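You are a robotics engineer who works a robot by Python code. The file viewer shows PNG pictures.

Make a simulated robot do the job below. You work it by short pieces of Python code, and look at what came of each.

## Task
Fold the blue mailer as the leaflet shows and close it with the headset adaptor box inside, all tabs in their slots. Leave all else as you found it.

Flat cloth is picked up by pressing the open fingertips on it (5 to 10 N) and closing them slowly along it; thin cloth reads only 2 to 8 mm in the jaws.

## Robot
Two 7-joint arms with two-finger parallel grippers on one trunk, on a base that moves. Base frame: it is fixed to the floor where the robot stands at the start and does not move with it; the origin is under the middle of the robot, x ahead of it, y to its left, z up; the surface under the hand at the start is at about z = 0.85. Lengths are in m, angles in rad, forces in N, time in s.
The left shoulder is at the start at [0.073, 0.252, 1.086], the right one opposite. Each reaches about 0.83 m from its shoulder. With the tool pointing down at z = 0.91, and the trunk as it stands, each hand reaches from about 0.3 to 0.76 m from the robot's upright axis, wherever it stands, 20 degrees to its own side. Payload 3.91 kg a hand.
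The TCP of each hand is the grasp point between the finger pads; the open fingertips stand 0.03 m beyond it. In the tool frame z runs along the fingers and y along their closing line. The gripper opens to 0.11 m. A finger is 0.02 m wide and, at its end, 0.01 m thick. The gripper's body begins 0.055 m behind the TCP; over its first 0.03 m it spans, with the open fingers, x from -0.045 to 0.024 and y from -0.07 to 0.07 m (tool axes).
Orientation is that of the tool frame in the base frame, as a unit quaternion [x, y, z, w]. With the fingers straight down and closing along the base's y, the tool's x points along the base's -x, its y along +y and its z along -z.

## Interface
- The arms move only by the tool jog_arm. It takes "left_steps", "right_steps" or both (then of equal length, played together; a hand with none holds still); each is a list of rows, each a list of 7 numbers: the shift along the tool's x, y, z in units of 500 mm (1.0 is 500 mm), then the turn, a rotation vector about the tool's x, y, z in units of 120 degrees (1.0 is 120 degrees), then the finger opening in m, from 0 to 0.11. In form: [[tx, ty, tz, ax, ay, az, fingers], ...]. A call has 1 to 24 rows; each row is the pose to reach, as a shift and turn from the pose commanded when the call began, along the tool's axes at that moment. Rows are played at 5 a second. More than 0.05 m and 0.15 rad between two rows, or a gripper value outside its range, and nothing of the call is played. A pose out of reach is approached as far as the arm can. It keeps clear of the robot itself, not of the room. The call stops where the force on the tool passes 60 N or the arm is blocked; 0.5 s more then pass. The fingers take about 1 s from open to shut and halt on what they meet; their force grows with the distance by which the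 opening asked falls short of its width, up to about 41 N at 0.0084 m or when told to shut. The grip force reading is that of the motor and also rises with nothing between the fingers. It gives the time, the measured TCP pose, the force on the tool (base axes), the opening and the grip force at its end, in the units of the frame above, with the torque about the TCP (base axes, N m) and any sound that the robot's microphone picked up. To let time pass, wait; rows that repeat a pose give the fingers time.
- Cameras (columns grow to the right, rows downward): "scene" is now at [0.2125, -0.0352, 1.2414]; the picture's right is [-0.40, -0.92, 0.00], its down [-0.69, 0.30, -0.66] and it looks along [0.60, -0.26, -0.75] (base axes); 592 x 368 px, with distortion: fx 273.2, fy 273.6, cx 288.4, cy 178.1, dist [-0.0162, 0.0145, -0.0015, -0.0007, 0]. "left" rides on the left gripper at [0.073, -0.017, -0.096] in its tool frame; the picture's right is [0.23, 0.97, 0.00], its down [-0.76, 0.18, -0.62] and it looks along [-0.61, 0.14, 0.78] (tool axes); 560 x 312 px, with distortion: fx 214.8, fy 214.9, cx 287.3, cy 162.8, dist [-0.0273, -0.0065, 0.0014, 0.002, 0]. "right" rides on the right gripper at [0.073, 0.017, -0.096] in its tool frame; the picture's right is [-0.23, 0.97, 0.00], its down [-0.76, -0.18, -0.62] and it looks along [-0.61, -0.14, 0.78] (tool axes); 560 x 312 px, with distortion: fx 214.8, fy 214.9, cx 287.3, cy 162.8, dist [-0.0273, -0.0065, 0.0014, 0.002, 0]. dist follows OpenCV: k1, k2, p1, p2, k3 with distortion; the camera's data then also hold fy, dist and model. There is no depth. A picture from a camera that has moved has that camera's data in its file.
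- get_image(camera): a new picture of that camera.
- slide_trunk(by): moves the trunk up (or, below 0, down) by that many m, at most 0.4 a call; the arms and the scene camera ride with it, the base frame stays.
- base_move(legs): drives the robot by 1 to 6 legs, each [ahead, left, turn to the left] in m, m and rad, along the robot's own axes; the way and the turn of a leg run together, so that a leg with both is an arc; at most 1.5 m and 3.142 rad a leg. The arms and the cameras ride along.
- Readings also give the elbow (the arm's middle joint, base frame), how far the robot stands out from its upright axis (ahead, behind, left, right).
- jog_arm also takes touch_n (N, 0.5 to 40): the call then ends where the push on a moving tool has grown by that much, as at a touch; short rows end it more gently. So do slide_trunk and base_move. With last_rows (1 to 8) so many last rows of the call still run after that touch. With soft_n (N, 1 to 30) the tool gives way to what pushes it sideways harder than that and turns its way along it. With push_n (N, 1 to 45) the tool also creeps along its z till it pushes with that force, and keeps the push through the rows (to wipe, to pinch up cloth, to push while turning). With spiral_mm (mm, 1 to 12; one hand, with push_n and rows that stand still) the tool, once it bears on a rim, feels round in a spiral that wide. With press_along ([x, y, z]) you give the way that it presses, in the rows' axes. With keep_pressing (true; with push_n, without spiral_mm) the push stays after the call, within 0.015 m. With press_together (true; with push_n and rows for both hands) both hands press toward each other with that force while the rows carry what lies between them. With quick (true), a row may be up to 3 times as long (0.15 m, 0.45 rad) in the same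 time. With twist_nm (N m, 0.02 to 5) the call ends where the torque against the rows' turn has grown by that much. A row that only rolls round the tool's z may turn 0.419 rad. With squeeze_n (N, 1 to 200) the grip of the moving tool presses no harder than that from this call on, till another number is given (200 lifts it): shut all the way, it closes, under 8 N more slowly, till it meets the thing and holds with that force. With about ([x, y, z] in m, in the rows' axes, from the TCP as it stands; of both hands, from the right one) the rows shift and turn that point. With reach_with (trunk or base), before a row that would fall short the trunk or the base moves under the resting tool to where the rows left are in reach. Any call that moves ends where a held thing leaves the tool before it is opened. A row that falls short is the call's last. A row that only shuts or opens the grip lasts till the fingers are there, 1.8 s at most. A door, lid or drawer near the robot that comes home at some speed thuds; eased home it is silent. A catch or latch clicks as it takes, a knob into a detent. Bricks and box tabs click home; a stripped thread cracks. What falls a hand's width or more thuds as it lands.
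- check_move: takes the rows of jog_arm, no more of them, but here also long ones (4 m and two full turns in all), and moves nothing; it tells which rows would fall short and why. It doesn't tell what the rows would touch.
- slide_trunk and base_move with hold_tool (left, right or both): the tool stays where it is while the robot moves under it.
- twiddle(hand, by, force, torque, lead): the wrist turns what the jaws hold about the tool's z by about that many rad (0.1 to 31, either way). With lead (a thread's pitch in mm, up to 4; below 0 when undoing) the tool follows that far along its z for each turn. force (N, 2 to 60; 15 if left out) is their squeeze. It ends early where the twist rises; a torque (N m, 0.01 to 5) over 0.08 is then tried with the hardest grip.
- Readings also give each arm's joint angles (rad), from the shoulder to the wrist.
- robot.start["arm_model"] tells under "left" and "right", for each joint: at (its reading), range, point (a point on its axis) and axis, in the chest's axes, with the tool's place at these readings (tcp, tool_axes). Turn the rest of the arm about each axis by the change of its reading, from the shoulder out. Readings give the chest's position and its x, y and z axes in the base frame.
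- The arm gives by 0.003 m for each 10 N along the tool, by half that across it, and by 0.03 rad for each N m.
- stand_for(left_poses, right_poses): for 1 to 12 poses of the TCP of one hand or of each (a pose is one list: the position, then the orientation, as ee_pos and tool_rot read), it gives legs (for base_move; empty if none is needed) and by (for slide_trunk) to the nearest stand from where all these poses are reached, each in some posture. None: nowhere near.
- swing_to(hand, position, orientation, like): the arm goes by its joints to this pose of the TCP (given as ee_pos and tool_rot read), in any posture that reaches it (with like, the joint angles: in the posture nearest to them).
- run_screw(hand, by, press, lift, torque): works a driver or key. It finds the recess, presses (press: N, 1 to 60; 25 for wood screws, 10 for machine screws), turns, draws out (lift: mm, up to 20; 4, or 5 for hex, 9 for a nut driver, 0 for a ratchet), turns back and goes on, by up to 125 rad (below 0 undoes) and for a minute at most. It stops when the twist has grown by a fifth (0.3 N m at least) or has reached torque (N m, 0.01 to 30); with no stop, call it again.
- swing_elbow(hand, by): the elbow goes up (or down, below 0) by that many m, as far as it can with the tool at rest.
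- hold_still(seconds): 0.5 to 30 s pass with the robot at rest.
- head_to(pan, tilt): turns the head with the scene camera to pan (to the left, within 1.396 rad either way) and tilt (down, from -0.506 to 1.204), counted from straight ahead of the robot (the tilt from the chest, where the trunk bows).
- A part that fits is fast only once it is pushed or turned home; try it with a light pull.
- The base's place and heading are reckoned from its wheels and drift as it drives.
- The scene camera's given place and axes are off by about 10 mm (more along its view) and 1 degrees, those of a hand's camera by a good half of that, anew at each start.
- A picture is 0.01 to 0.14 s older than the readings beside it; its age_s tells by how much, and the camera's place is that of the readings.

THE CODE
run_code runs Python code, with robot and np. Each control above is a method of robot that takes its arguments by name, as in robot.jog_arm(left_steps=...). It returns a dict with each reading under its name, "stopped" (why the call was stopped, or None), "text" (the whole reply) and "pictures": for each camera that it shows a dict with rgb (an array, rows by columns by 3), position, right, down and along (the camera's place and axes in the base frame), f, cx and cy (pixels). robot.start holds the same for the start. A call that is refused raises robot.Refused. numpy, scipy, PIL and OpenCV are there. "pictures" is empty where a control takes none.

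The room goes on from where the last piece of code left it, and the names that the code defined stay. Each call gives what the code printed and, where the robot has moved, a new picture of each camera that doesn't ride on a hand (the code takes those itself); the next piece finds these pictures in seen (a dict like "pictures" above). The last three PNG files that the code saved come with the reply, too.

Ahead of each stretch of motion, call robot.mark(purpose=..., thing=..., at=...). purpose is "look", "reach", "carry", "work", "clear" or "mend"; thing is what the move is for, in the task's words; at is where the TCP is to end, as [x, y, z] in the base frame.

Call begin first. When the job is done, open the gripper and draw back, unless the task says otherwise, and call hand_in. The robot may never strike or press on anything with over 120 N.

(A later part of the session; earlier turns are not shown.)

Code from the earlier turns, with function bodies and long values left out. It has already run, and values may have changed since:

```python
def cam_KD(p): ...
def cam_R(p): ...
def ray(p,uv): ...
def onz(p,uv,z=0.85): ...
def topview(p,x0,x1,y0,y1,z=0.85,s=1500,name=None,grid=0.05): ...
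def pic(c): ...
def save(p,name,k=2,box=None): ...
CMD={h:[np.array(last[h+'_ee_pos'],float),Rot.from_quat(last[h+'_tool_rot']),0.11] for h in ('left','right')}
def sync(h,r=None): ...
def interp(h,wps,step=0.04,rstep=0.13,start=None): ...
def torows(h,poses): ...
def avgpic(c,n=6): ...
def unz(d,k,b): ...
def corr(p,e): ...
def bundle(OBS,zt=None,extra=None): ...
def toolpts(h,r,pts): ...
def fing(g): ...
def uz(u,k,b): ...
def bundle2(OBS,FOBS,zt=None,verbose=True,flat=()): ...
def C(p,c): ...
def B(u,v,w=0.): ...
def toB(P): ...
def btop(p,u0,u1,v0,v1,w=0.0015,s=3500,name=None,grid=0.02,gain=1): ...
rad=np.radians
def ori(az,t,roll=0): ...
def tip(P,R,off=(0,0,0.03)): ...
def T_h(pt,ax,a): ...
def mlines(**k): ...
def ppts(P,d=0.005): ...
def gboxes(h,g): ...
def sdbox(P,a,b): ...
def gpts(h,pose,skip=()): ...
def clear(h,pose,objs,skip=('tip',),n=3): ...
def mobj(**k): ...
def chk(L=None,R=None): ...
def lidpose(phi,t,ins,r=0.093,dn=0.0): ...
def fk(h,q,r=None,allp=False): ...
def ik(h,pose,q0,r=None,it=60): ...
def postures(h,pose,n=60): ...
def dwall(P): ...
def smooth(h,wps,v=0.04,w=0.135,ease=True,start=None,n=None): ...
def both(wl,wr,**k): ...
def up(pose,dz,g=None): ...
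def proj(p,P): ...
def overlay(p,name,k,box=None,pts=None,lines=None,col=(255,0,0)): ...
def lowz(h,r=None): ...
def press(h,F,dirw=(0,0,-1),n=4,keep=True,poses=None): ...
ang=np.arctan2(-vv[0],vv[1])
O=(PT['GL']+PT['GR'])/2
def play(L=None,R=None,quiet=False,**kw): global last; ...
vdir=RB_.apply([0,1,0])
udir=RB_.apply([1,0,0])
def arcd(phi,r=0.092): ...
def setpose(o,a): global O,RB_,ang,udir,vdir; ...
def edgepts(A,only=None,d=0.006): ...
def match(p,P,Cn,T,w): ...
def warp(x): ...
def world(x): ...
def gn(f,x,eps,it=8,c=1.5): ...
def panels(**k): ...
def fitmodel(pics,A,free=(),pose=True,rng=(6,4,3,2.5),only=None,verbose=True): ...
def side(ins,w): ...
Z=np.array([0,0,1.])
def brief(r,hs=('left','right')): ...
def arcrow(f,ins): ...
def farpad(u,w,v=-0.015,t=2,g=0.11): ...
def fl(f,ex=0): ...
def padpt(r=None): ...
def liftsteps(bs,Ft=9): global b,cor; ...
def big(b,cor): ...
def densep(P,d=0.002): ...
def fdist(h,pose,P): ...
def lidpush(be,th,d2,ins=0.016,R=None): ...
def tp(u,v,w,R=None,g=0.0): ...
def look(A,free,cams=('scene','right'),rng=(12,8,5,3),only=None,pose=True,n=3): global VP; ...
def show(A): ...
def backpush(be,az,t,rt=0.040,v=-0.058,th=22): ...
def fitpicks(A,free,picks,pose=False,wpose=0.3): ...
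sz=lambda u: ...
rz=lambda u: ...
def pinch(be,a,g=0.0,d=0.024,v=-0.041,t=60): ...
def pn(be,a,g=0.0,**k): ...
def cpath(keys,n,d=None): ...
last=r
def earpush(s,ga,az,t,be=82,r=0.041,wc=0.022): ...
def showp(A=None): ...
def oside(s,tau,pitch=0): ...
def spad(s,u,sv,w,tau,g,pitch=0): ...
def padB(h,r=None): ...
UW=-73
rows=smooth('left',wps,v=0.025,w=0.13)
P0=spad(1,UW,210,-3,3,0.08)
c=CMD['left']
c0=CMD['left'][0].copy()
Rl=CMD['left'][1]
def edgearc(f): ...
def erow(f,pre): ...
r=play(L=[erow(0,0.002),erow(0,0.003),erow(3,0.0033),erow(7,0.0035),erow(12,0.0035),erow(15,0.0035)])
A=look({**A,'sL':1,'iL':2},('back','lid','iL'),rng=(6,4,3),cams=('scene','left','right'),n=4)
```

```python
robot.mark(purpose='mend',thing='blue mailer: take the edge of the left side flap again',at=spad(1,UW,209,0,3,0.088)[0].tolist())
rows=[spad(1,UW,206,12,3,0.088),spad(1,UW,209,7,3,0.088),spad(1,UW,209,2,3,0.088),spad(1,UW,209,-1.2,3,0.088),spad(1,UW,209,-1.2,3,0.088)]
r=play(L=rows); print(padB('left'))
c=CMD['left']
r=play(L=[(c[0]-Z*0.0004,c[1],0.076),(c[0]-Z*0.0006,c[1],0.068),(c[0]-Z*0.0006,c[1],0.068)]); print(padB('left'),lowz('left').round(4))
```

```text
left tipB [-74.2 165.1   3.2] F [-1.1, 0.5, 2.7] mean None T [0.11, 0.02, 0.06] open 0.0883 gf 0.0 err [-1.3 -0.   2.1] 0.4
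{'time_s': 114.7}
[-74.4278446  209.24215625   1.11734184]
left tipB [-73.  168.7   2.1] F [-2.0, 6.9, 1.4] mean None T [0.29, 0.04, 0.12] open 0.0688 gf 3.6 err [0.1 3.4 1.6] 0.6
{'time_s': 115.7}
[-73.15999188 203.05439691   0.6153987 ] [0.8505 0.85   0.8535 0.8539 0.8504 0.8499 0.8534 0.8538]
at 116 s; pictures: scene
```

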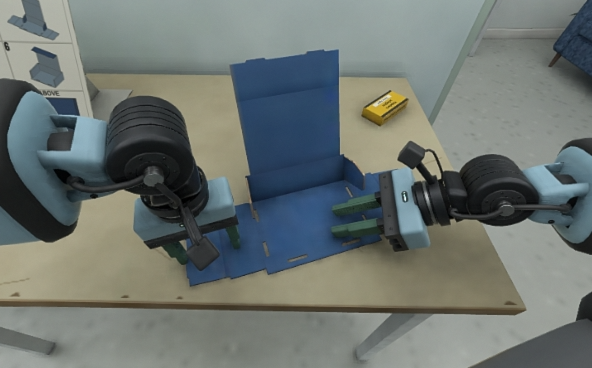

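```python
m0=np.array(last['left_ee_pos']); Rl=CMD['left'][1]; g=0.068
m0=m0-udir*((m0-CMD['left'][0])@udir)
def erow(f,pre,dz=0):
    d=edgearc(f)-pre*np.array([np.cos(rad(f)),np.sin(rad(f))*0.7]); return (m0+vdir*d[0]+Z*(d[1]+dz),Rl,g)
robot.mark(purpose='work',thing='blue mailer: lift the edge of the left side flap',at=erow(50,0.004)[0].tolist())
r=play(L=[erow(1.5,0.0038,-0.001),erow(5,0.0042,-0.0005),erow(10,0.0044),erow(16,0.0045),erow(22,0.0046),erow(25,0.0046)]); print(padB('left'))
VP={c:avgpic(c,2) for c in ('scene','left')}; show({**A,'sL':12,'iL':13})
```

```text
left tipB [-72.3 163.1  24. ] F [-0.9, 9.2, 1.8] mean None T [0.38, 0.02, 0.0] open 0.0695 gf 4.7 err [0.8 3.3 0.4] 0.8
{'time_s': 117.3}
[-72.2519962  197.8062116   22.70112508]
at 117 s; pictures: scene, a.png, b.png
```

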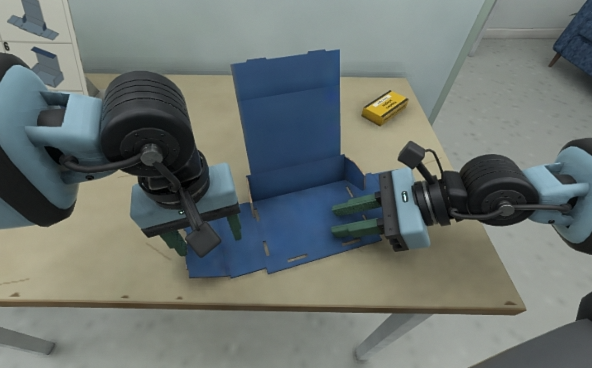

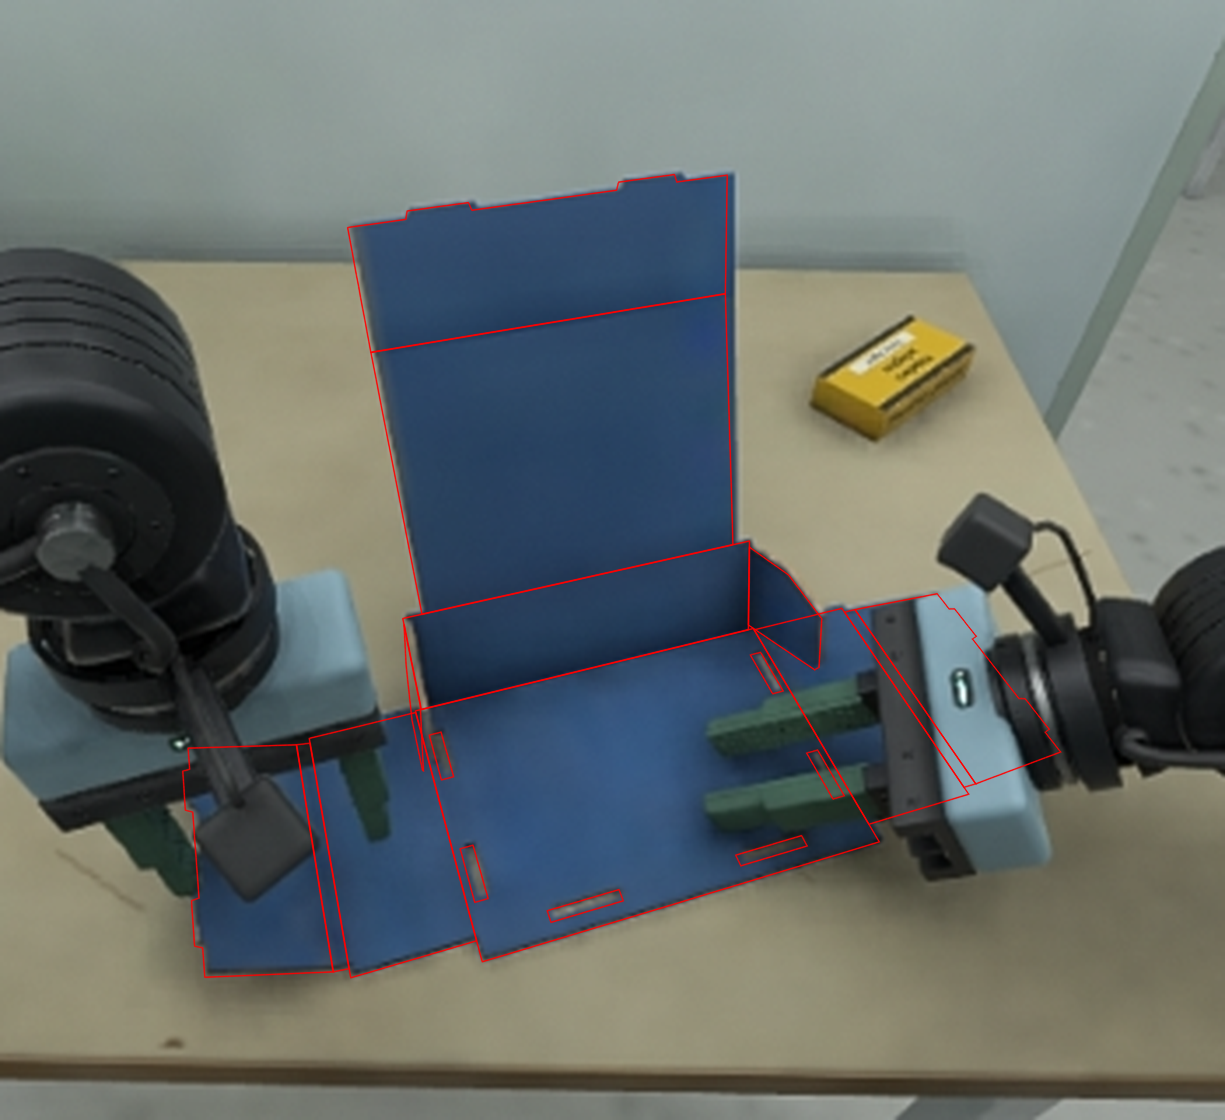

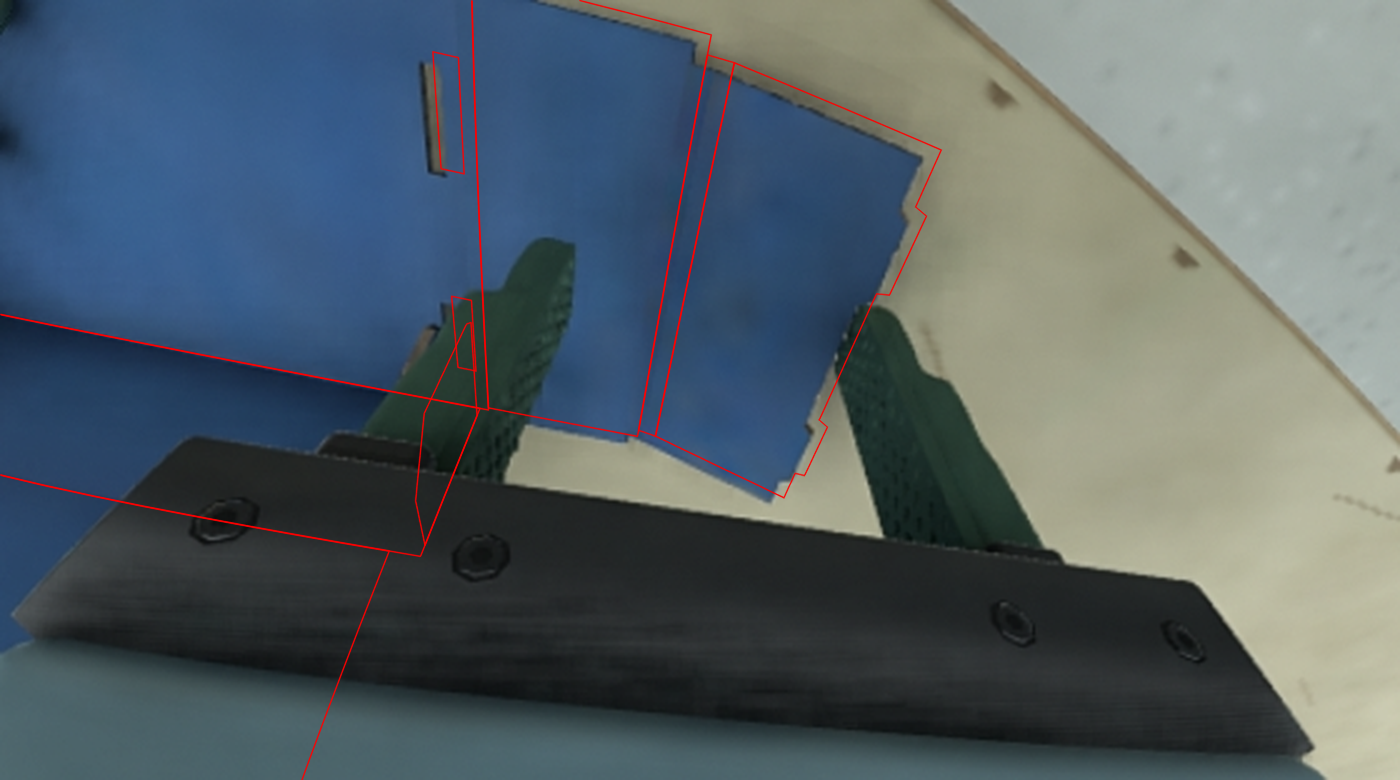

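```python
def erow2(f,pre):
    d=edgearc(f)-np.array([0.002,0])-pre*np.array([np.cos(rad(f)),np.sin(rad(f))]); return (m0+vdir*d[0]+Z*d[1],Rl,g)
r=play(L=[erow2(29,0.003),erow2(36,0.003),erow2(43,0.0032),erow2(50,0.0034),erow2(56,0.0036),erow2(59,0.0038)]); print(padB('left'))
A=look({**A,'sL':29,'iL':30},('back','lid','iL','sL'),rng=(8,6,4,3),cams=('scene','left'),n=2); print(padB('left'),toB(panels(**A)['iL'][5])*1000)
```

```text
left tipB [-70.8 138.8  47.3] F [-0.3, 4.2, 2.0] mean None T [0.16, 0.03, 0.0] open 0.0688 gf 1.9 err [ 2.2 -0.4  1.8] 0.5
{'time_s': 118.9}
[-70.68408841 173.19066834  45.81637172]
fit d(mm,mm,deg) [ 0.11 -1.69 -0.61] {'back': 71.2, 'lid': -3.4, 'iL': 23.7, 'sL': 42.6} n [147, 34] rms 1.06 O [ 0.5077 -0.1461  0.8498] -1.73
[-72.67407166 174.11361561  45.81637172] [-85.         172.10524522  51.63155801]
at 119 s; pictures: scene, a.png, b.png
```

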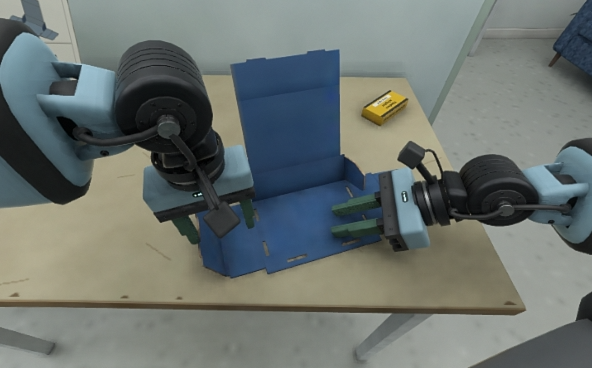

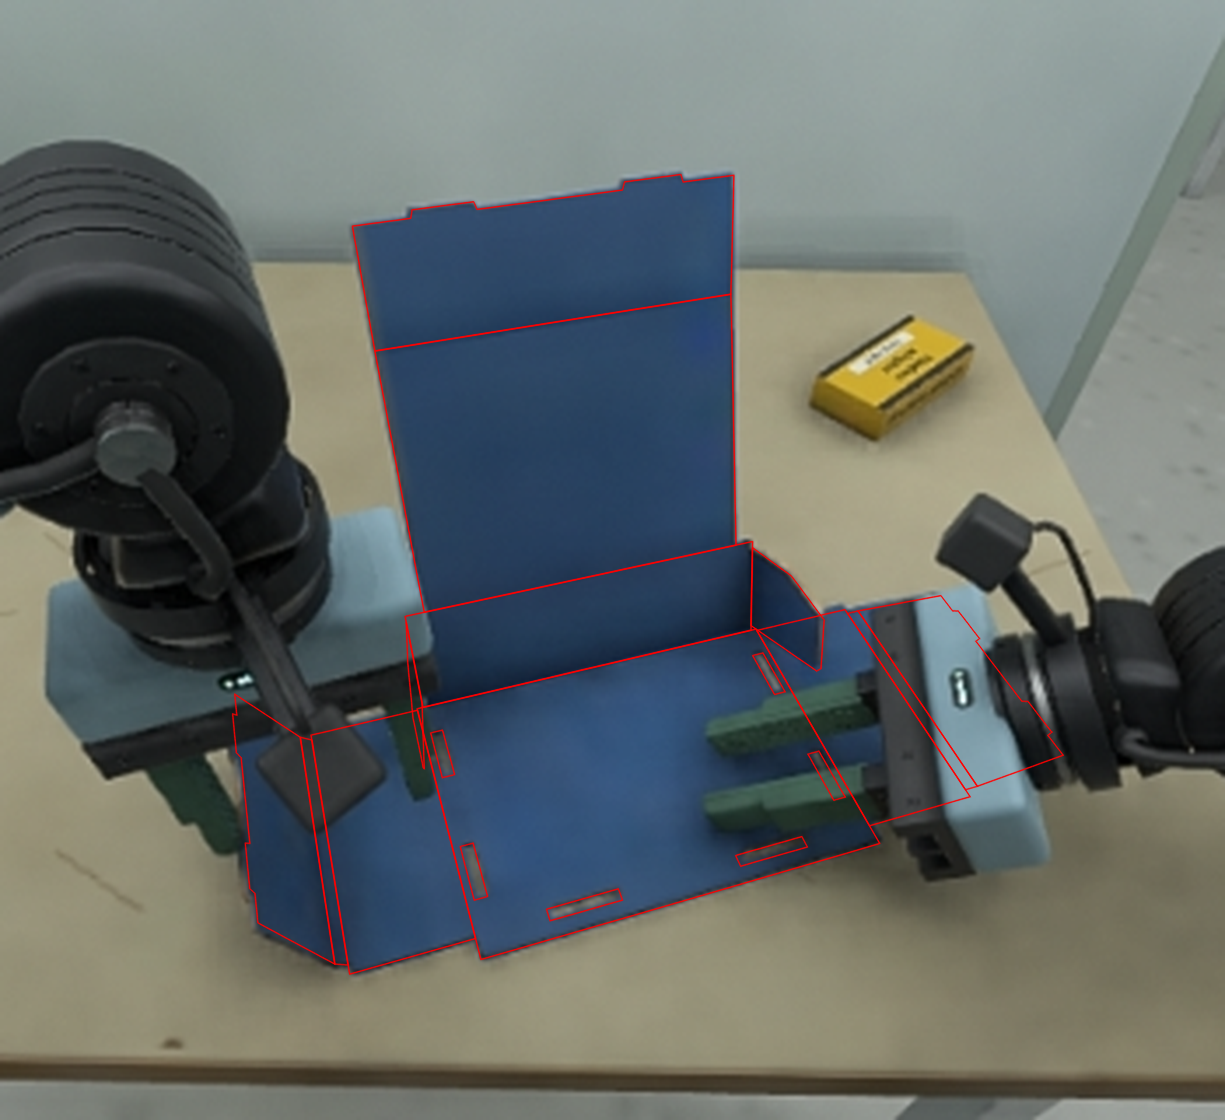

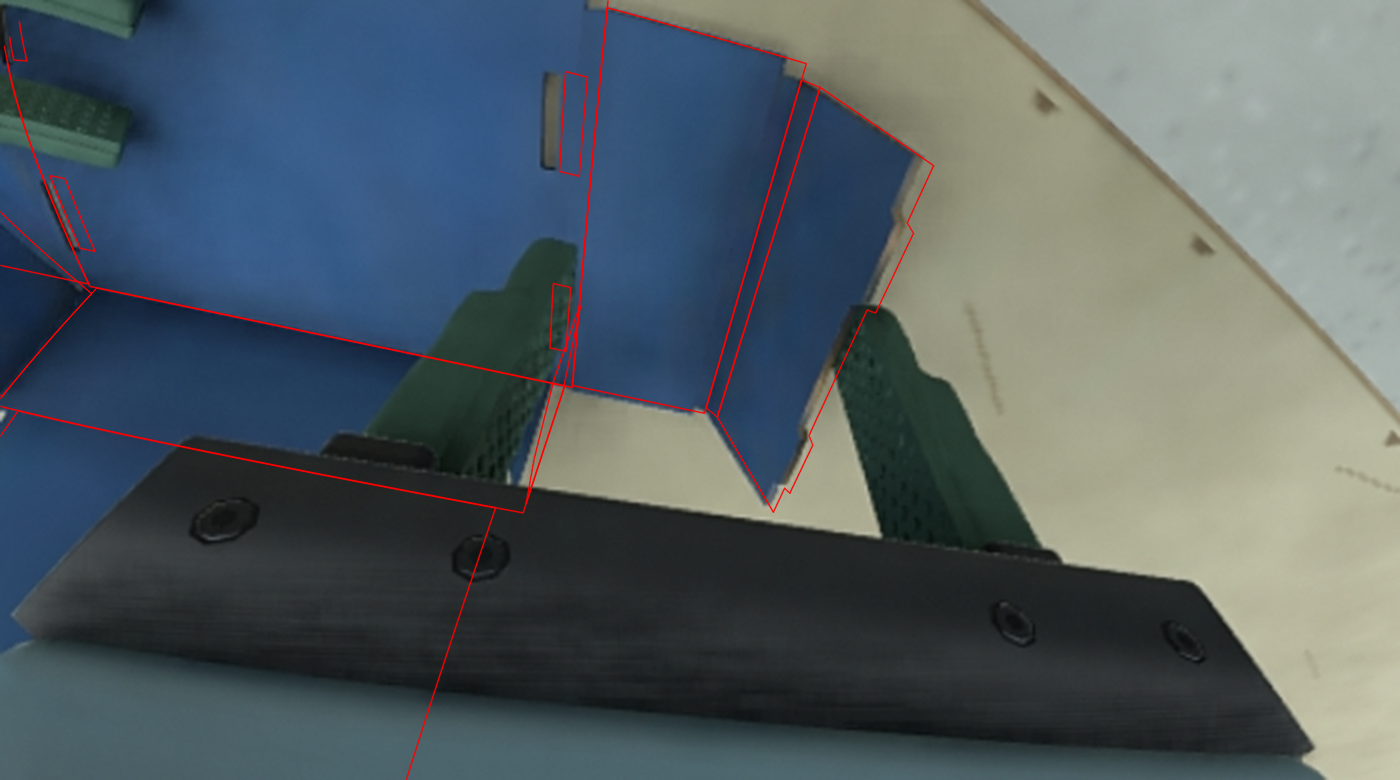

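```python
Lc=C(VP['left'],'left'); S=C(VP['scene'],'scene')
save(VP['left'],'a.png',6,(180,0,400,215))
o_,a_=O.copy(),ang
for p in (Lc,S):
    setpose(o_,a_); fitmodel([p],A,free=('iL',),only=('base','wL','sL','iL','wR','iR'),rng=(10,8,5,3))
setpose(o_,a_); print(last['chest position'],last['chest axes'],last['robot x, y, heading'],VP['left']['position'],toolpts('left',last,[0.073,-0.017,-0.096]),VP['left']['age_s'])
```

```text
fit d(mm,mm,deg) [ 1.64 -3.64  0.85] {'iL': 21.6} n [45] rms 0.81 O [ 0.5093 -0.1497  0.8498] -0.88
fit d(mm,mm,deg) [0.09 0.86 0.63] {'iL': 20.9} n [61] rms 0.89 O [ 0.5078 -0.1452  0.8498] -1.1
[0.0544, 0.0001, 1.0977] [[0.8613, -0.0004, -0.508], [0.0001, 1.0, -0.0007], [0.508, 0.0006, 0.8613]] [-0.0011, 0.0026, -0.0] [ 0.365  -0.0159  1.0242] [ 0.36616392 -0.01390641  1.02371614] 0.125
at 119 s; pictures: a.png
```

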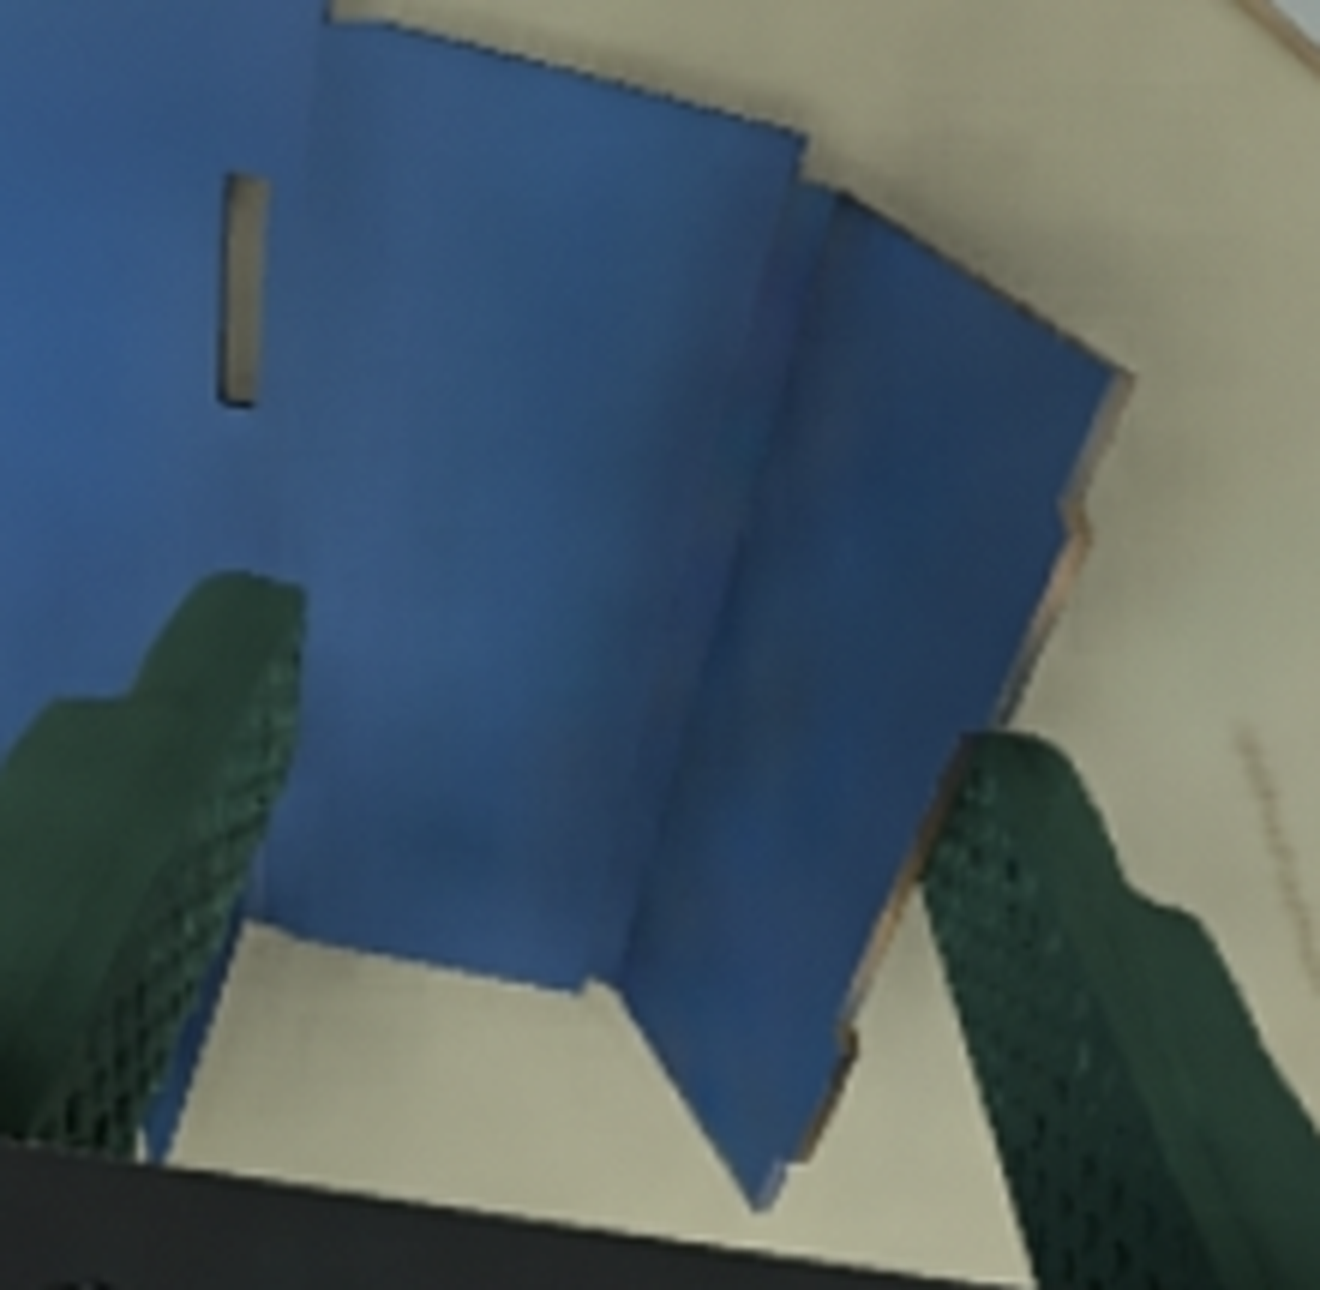

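```python
print(A, O)
pl=robot.get_image(camera='left'); ps=robot.get_image(camera='scene'); pr=robot.get_image(camera='right')
print(pl.keys())
```

```text
{'back': np.float64(71.2496498594406), 'lid': np.float64(-3.3564820886489652), 'flap': np.float64(6.355174723192958), 'earL': 82, 'earR': 79, 'wL': 0, 'sL': np.float64(42.61361711254991), 'iL': np.float64(23.657512819803376), 'wR': 0, 'sR': 0, 'iR': 0} [ 0.50770721 -0.14608547  0.8498    ]
dict_keys(['stopped', 'text', 'taken', 'pictures'])
at 119 s; pictures: none, as the robot has not moved
```

```python
VP={c:avgpic(c,3) for c in ('scene','left','right')}
save(VP['scene'],'a.png',3); save(VP['left'],'b.png',3); save(VP['right'],'c.png',3)
brief(last,('left','right')); print(padB('left'), CMD)
```

```text
left tipB [-72.5 139.7  47.3] F [-0.3, 4.2, 2.0] mean None T [0.16, 0.03, 0.0] open 0.0688 gf 1.9 err [ 2.2 -0.4  1.8] 0.5
right tipB [-85.8 -31.5  10.8] F [0.5, -0.2, 24.4] mean None T [0.52, -0.06, 0.04] open 0.0301 gf 0.1 err [-0.1  1.  -1.3] 0.3
{'time_s': 118.9}
[-72.67407166 174.11361561  45.81637172] {'left': [array([ 0.43735664, -0.00246112,  0.92531284]), Rotation.from_matrix(array([[-0.99980958,  0.01948733, -0.00102129],
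                            [ 0.01951408,  0.99843938, -0.05232599],
                            [ 0.        , -0.05233596, -0.99862953]])), 0.068], 'right': [array([ 0.4097, -0.1987,  0.8779]), Rotation.from_matrix(array([[ 0.23315662,  0.89631205,  0.37717727],
                            [ 0.48464447, -0.44336871,  0.75401852],
                            [ 0.84306449,  0.00699247, -0.53776703]])), 0.03]}
at 119 s; pictures: a.png, b.png, c.png
```

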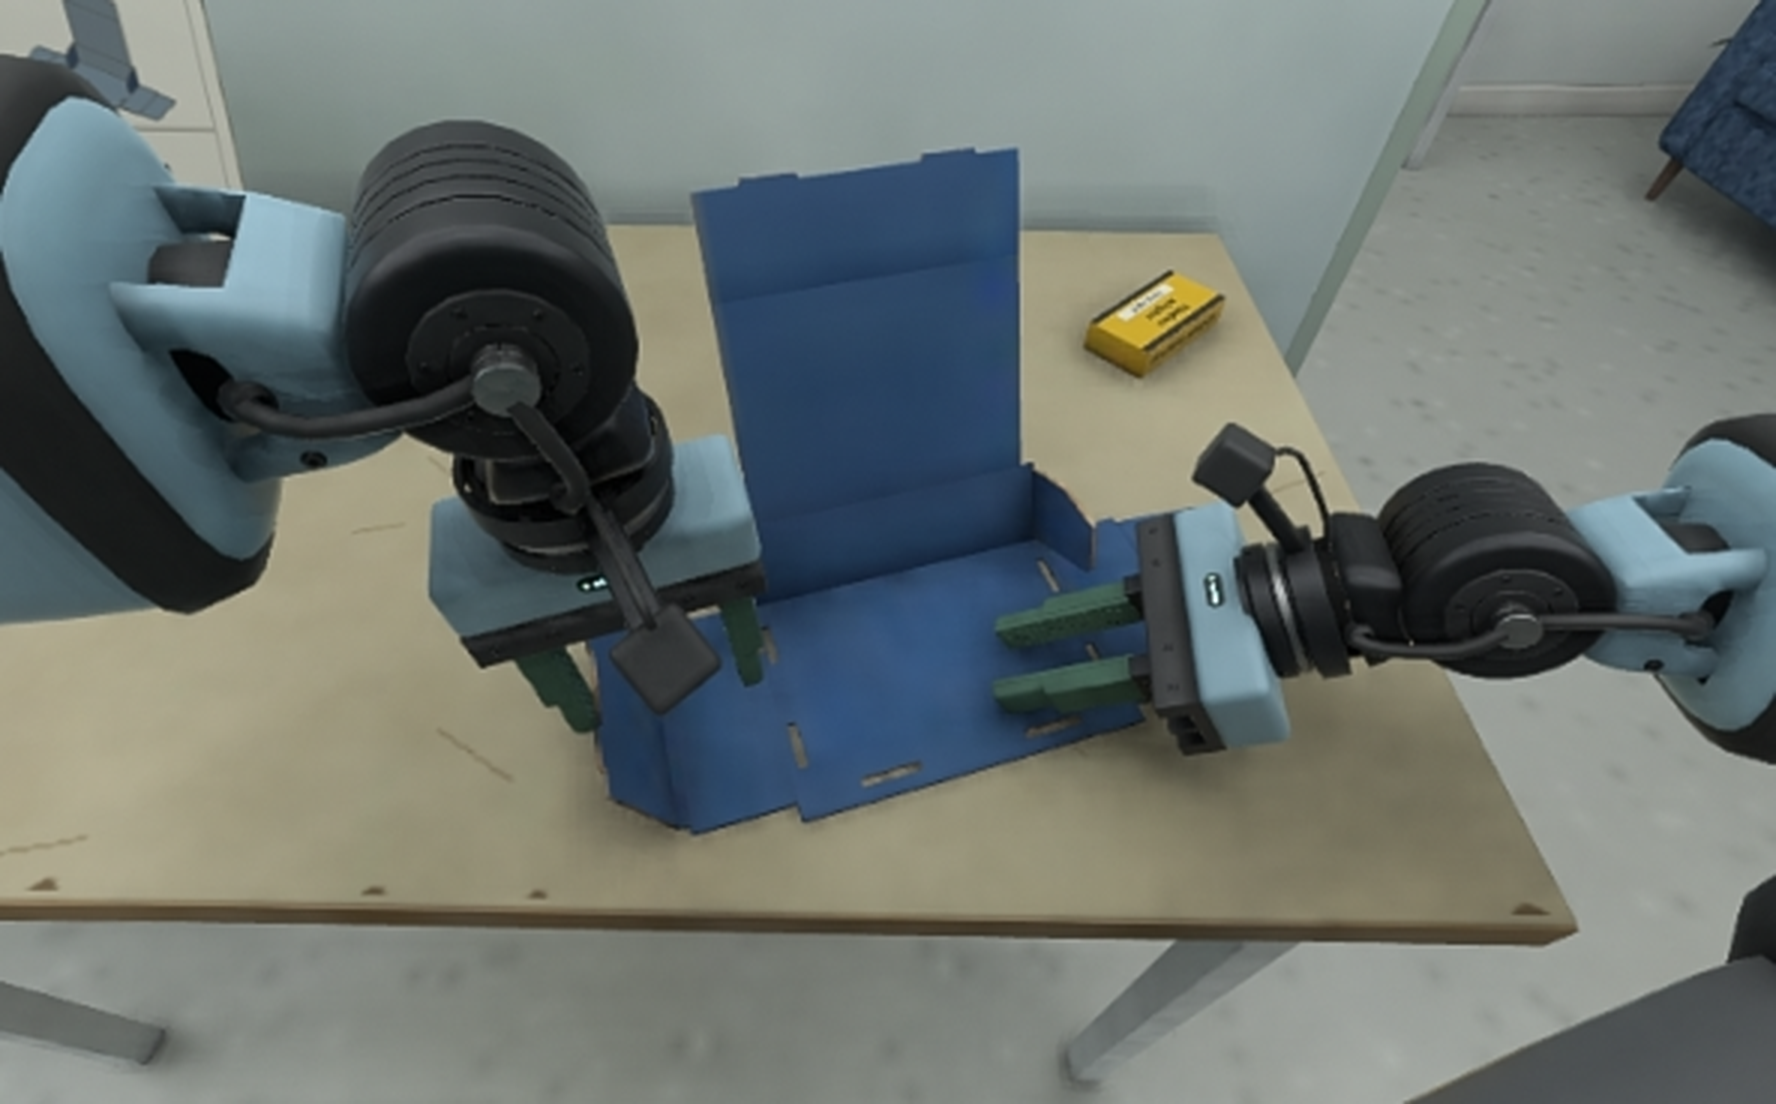

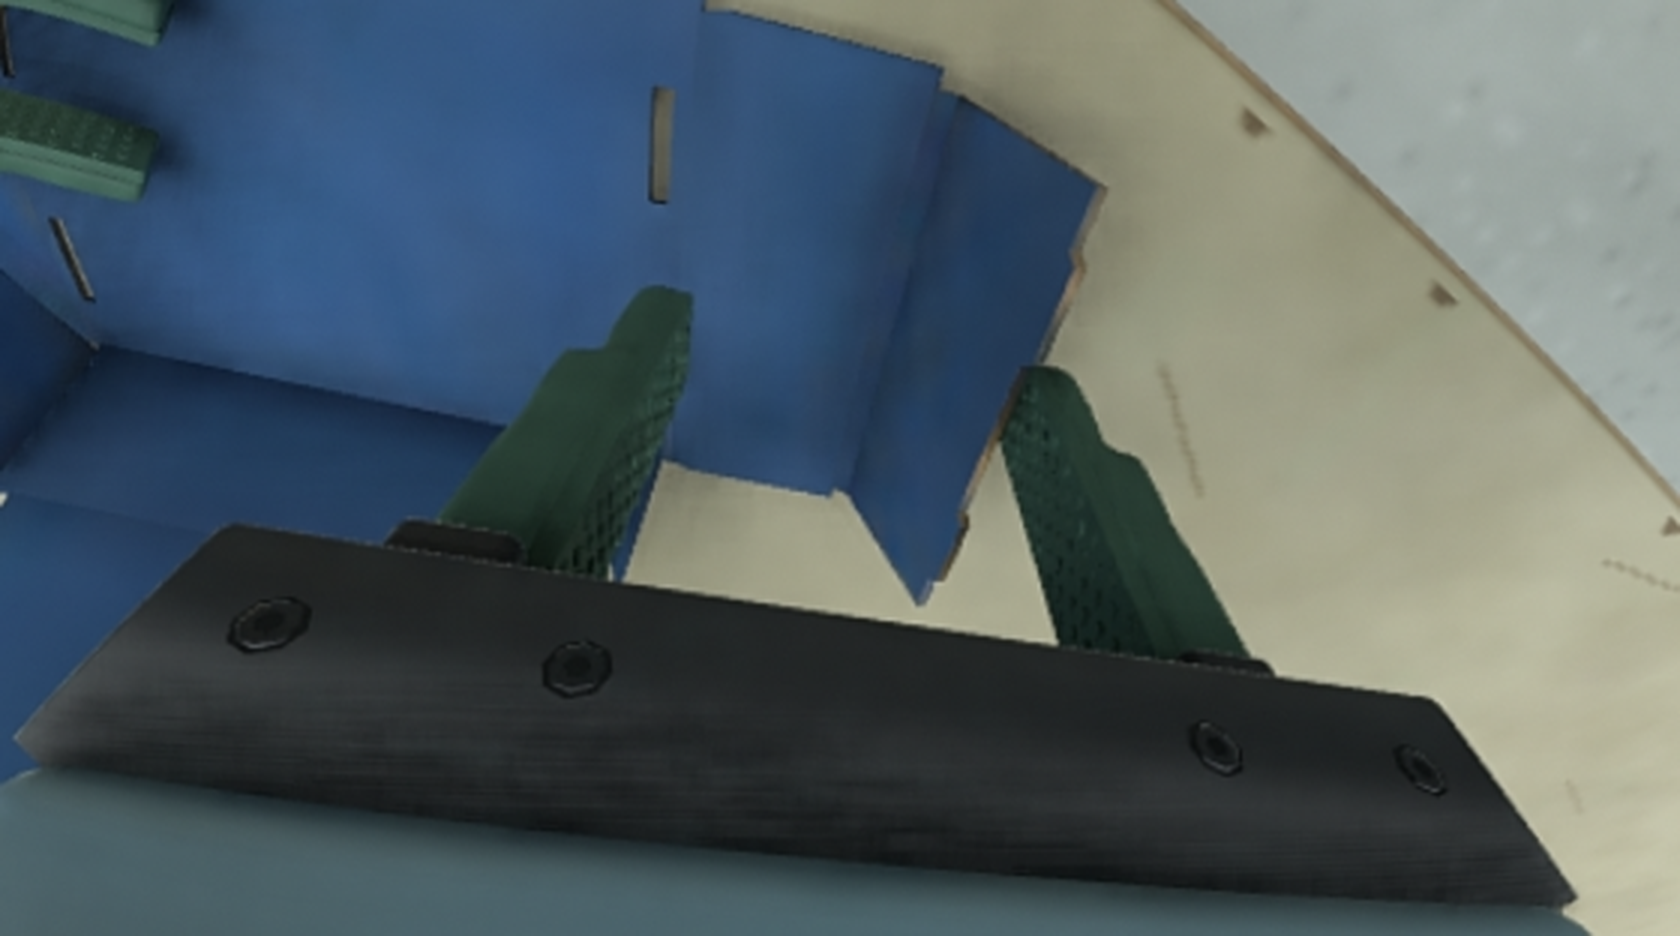

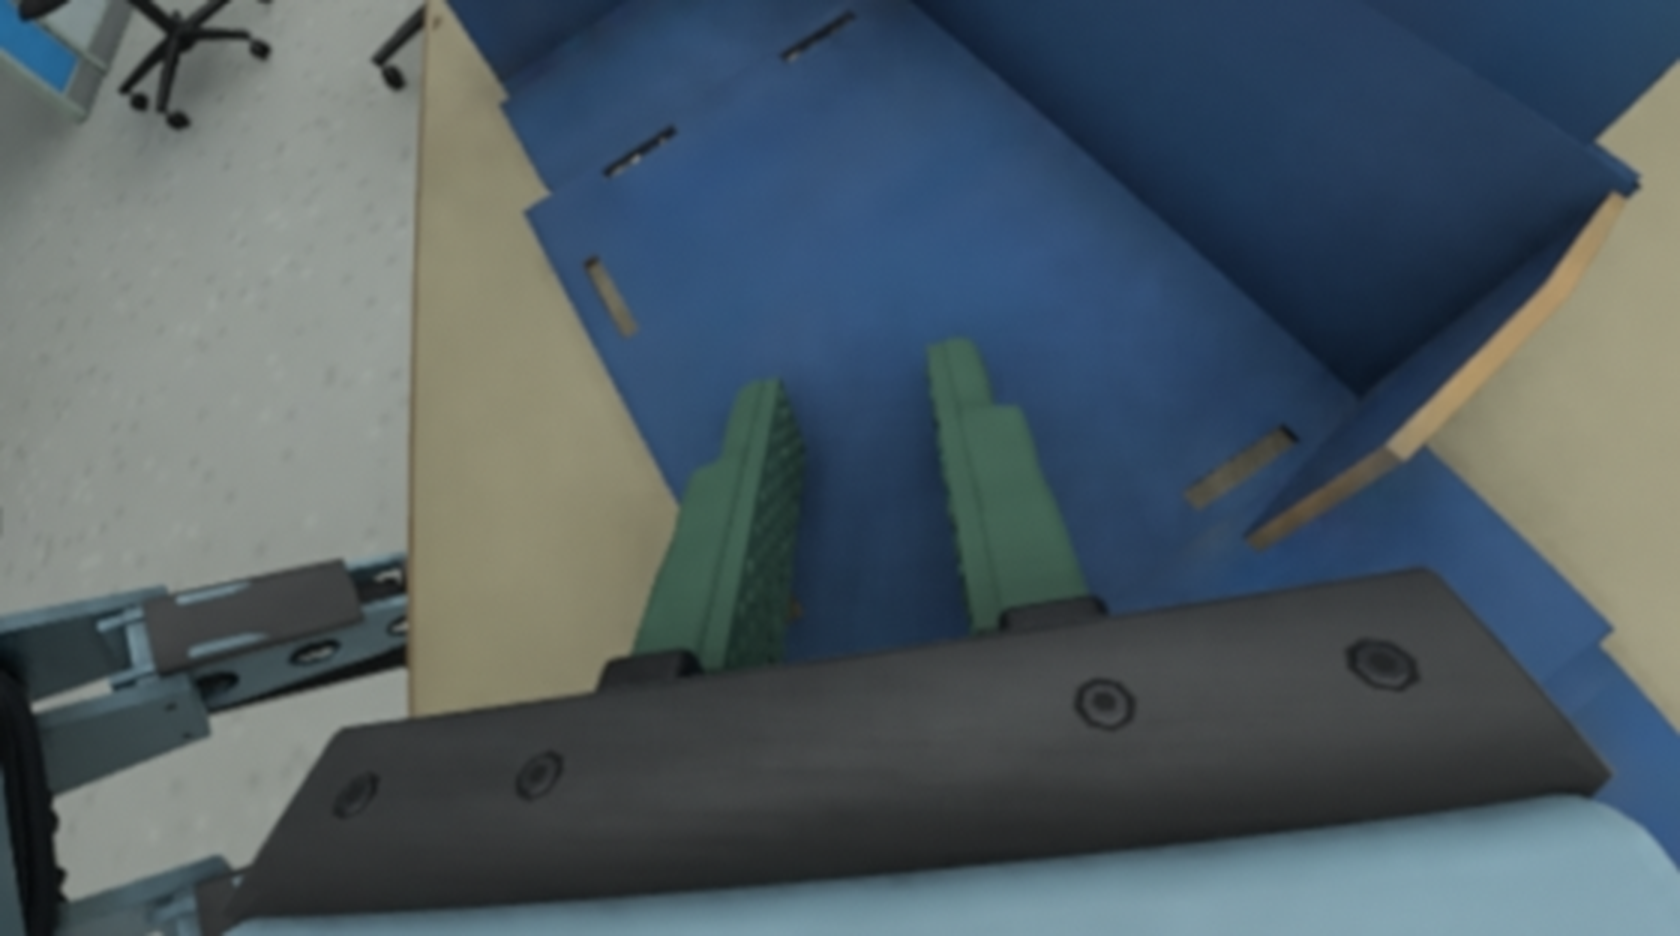

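```python
c0=toB(CMD['left'][0]+CMD['left'][1].apply([0,0.034,0.03]))*1000; print(c0)
rows=[spad(1,c0[0],v,w,3,gg) for v,w,gg in ((c0[1]-5,c0[2],0.058),(c0[1]-10,c0[2]-0.3,0.048),(159.5,c0[2]-1.5,0.038),(156,38,0.027),(154,30,0.017),(153,22,0.009))]
robot.mark(purpose='work',thing='blue mailer: left side wall',at=rows[-1][0].tolist())
r=play(L=rows); print(padB('left'))
A2={**A,'sL':55,'iL':28}
A=look(A2,('sL','iL','wL'),cams=('scene','left'),rng=(8,5,3),only=None,pose=True)
save(VP['left'],'c.png',3)
```

```text
[-74.98702373 173.82221844  43.7745294 ]
left tipB [-74.1 149.   24.8] F [-0.3, 3.1, 1.6] mean None T [0.08, 0.01, -0.02] open 0.0092 gf 1.5 err [0.7 0.4 2.6] 0.4
{'time_s': 120.5}
[-74.14631369 153.614674    24.60813231]
fit d(mm,mm,deg) [ 0.11  0.13 -0.08] {'sL': 37.0, 'iL': 58.8, 'wL': -0.9} n [154, 29] rms 1.36 O [ 0.5078 -0.146   0.8498] -1.81
at 121 s; pictures: scene, a.png, b.png, c.png
```

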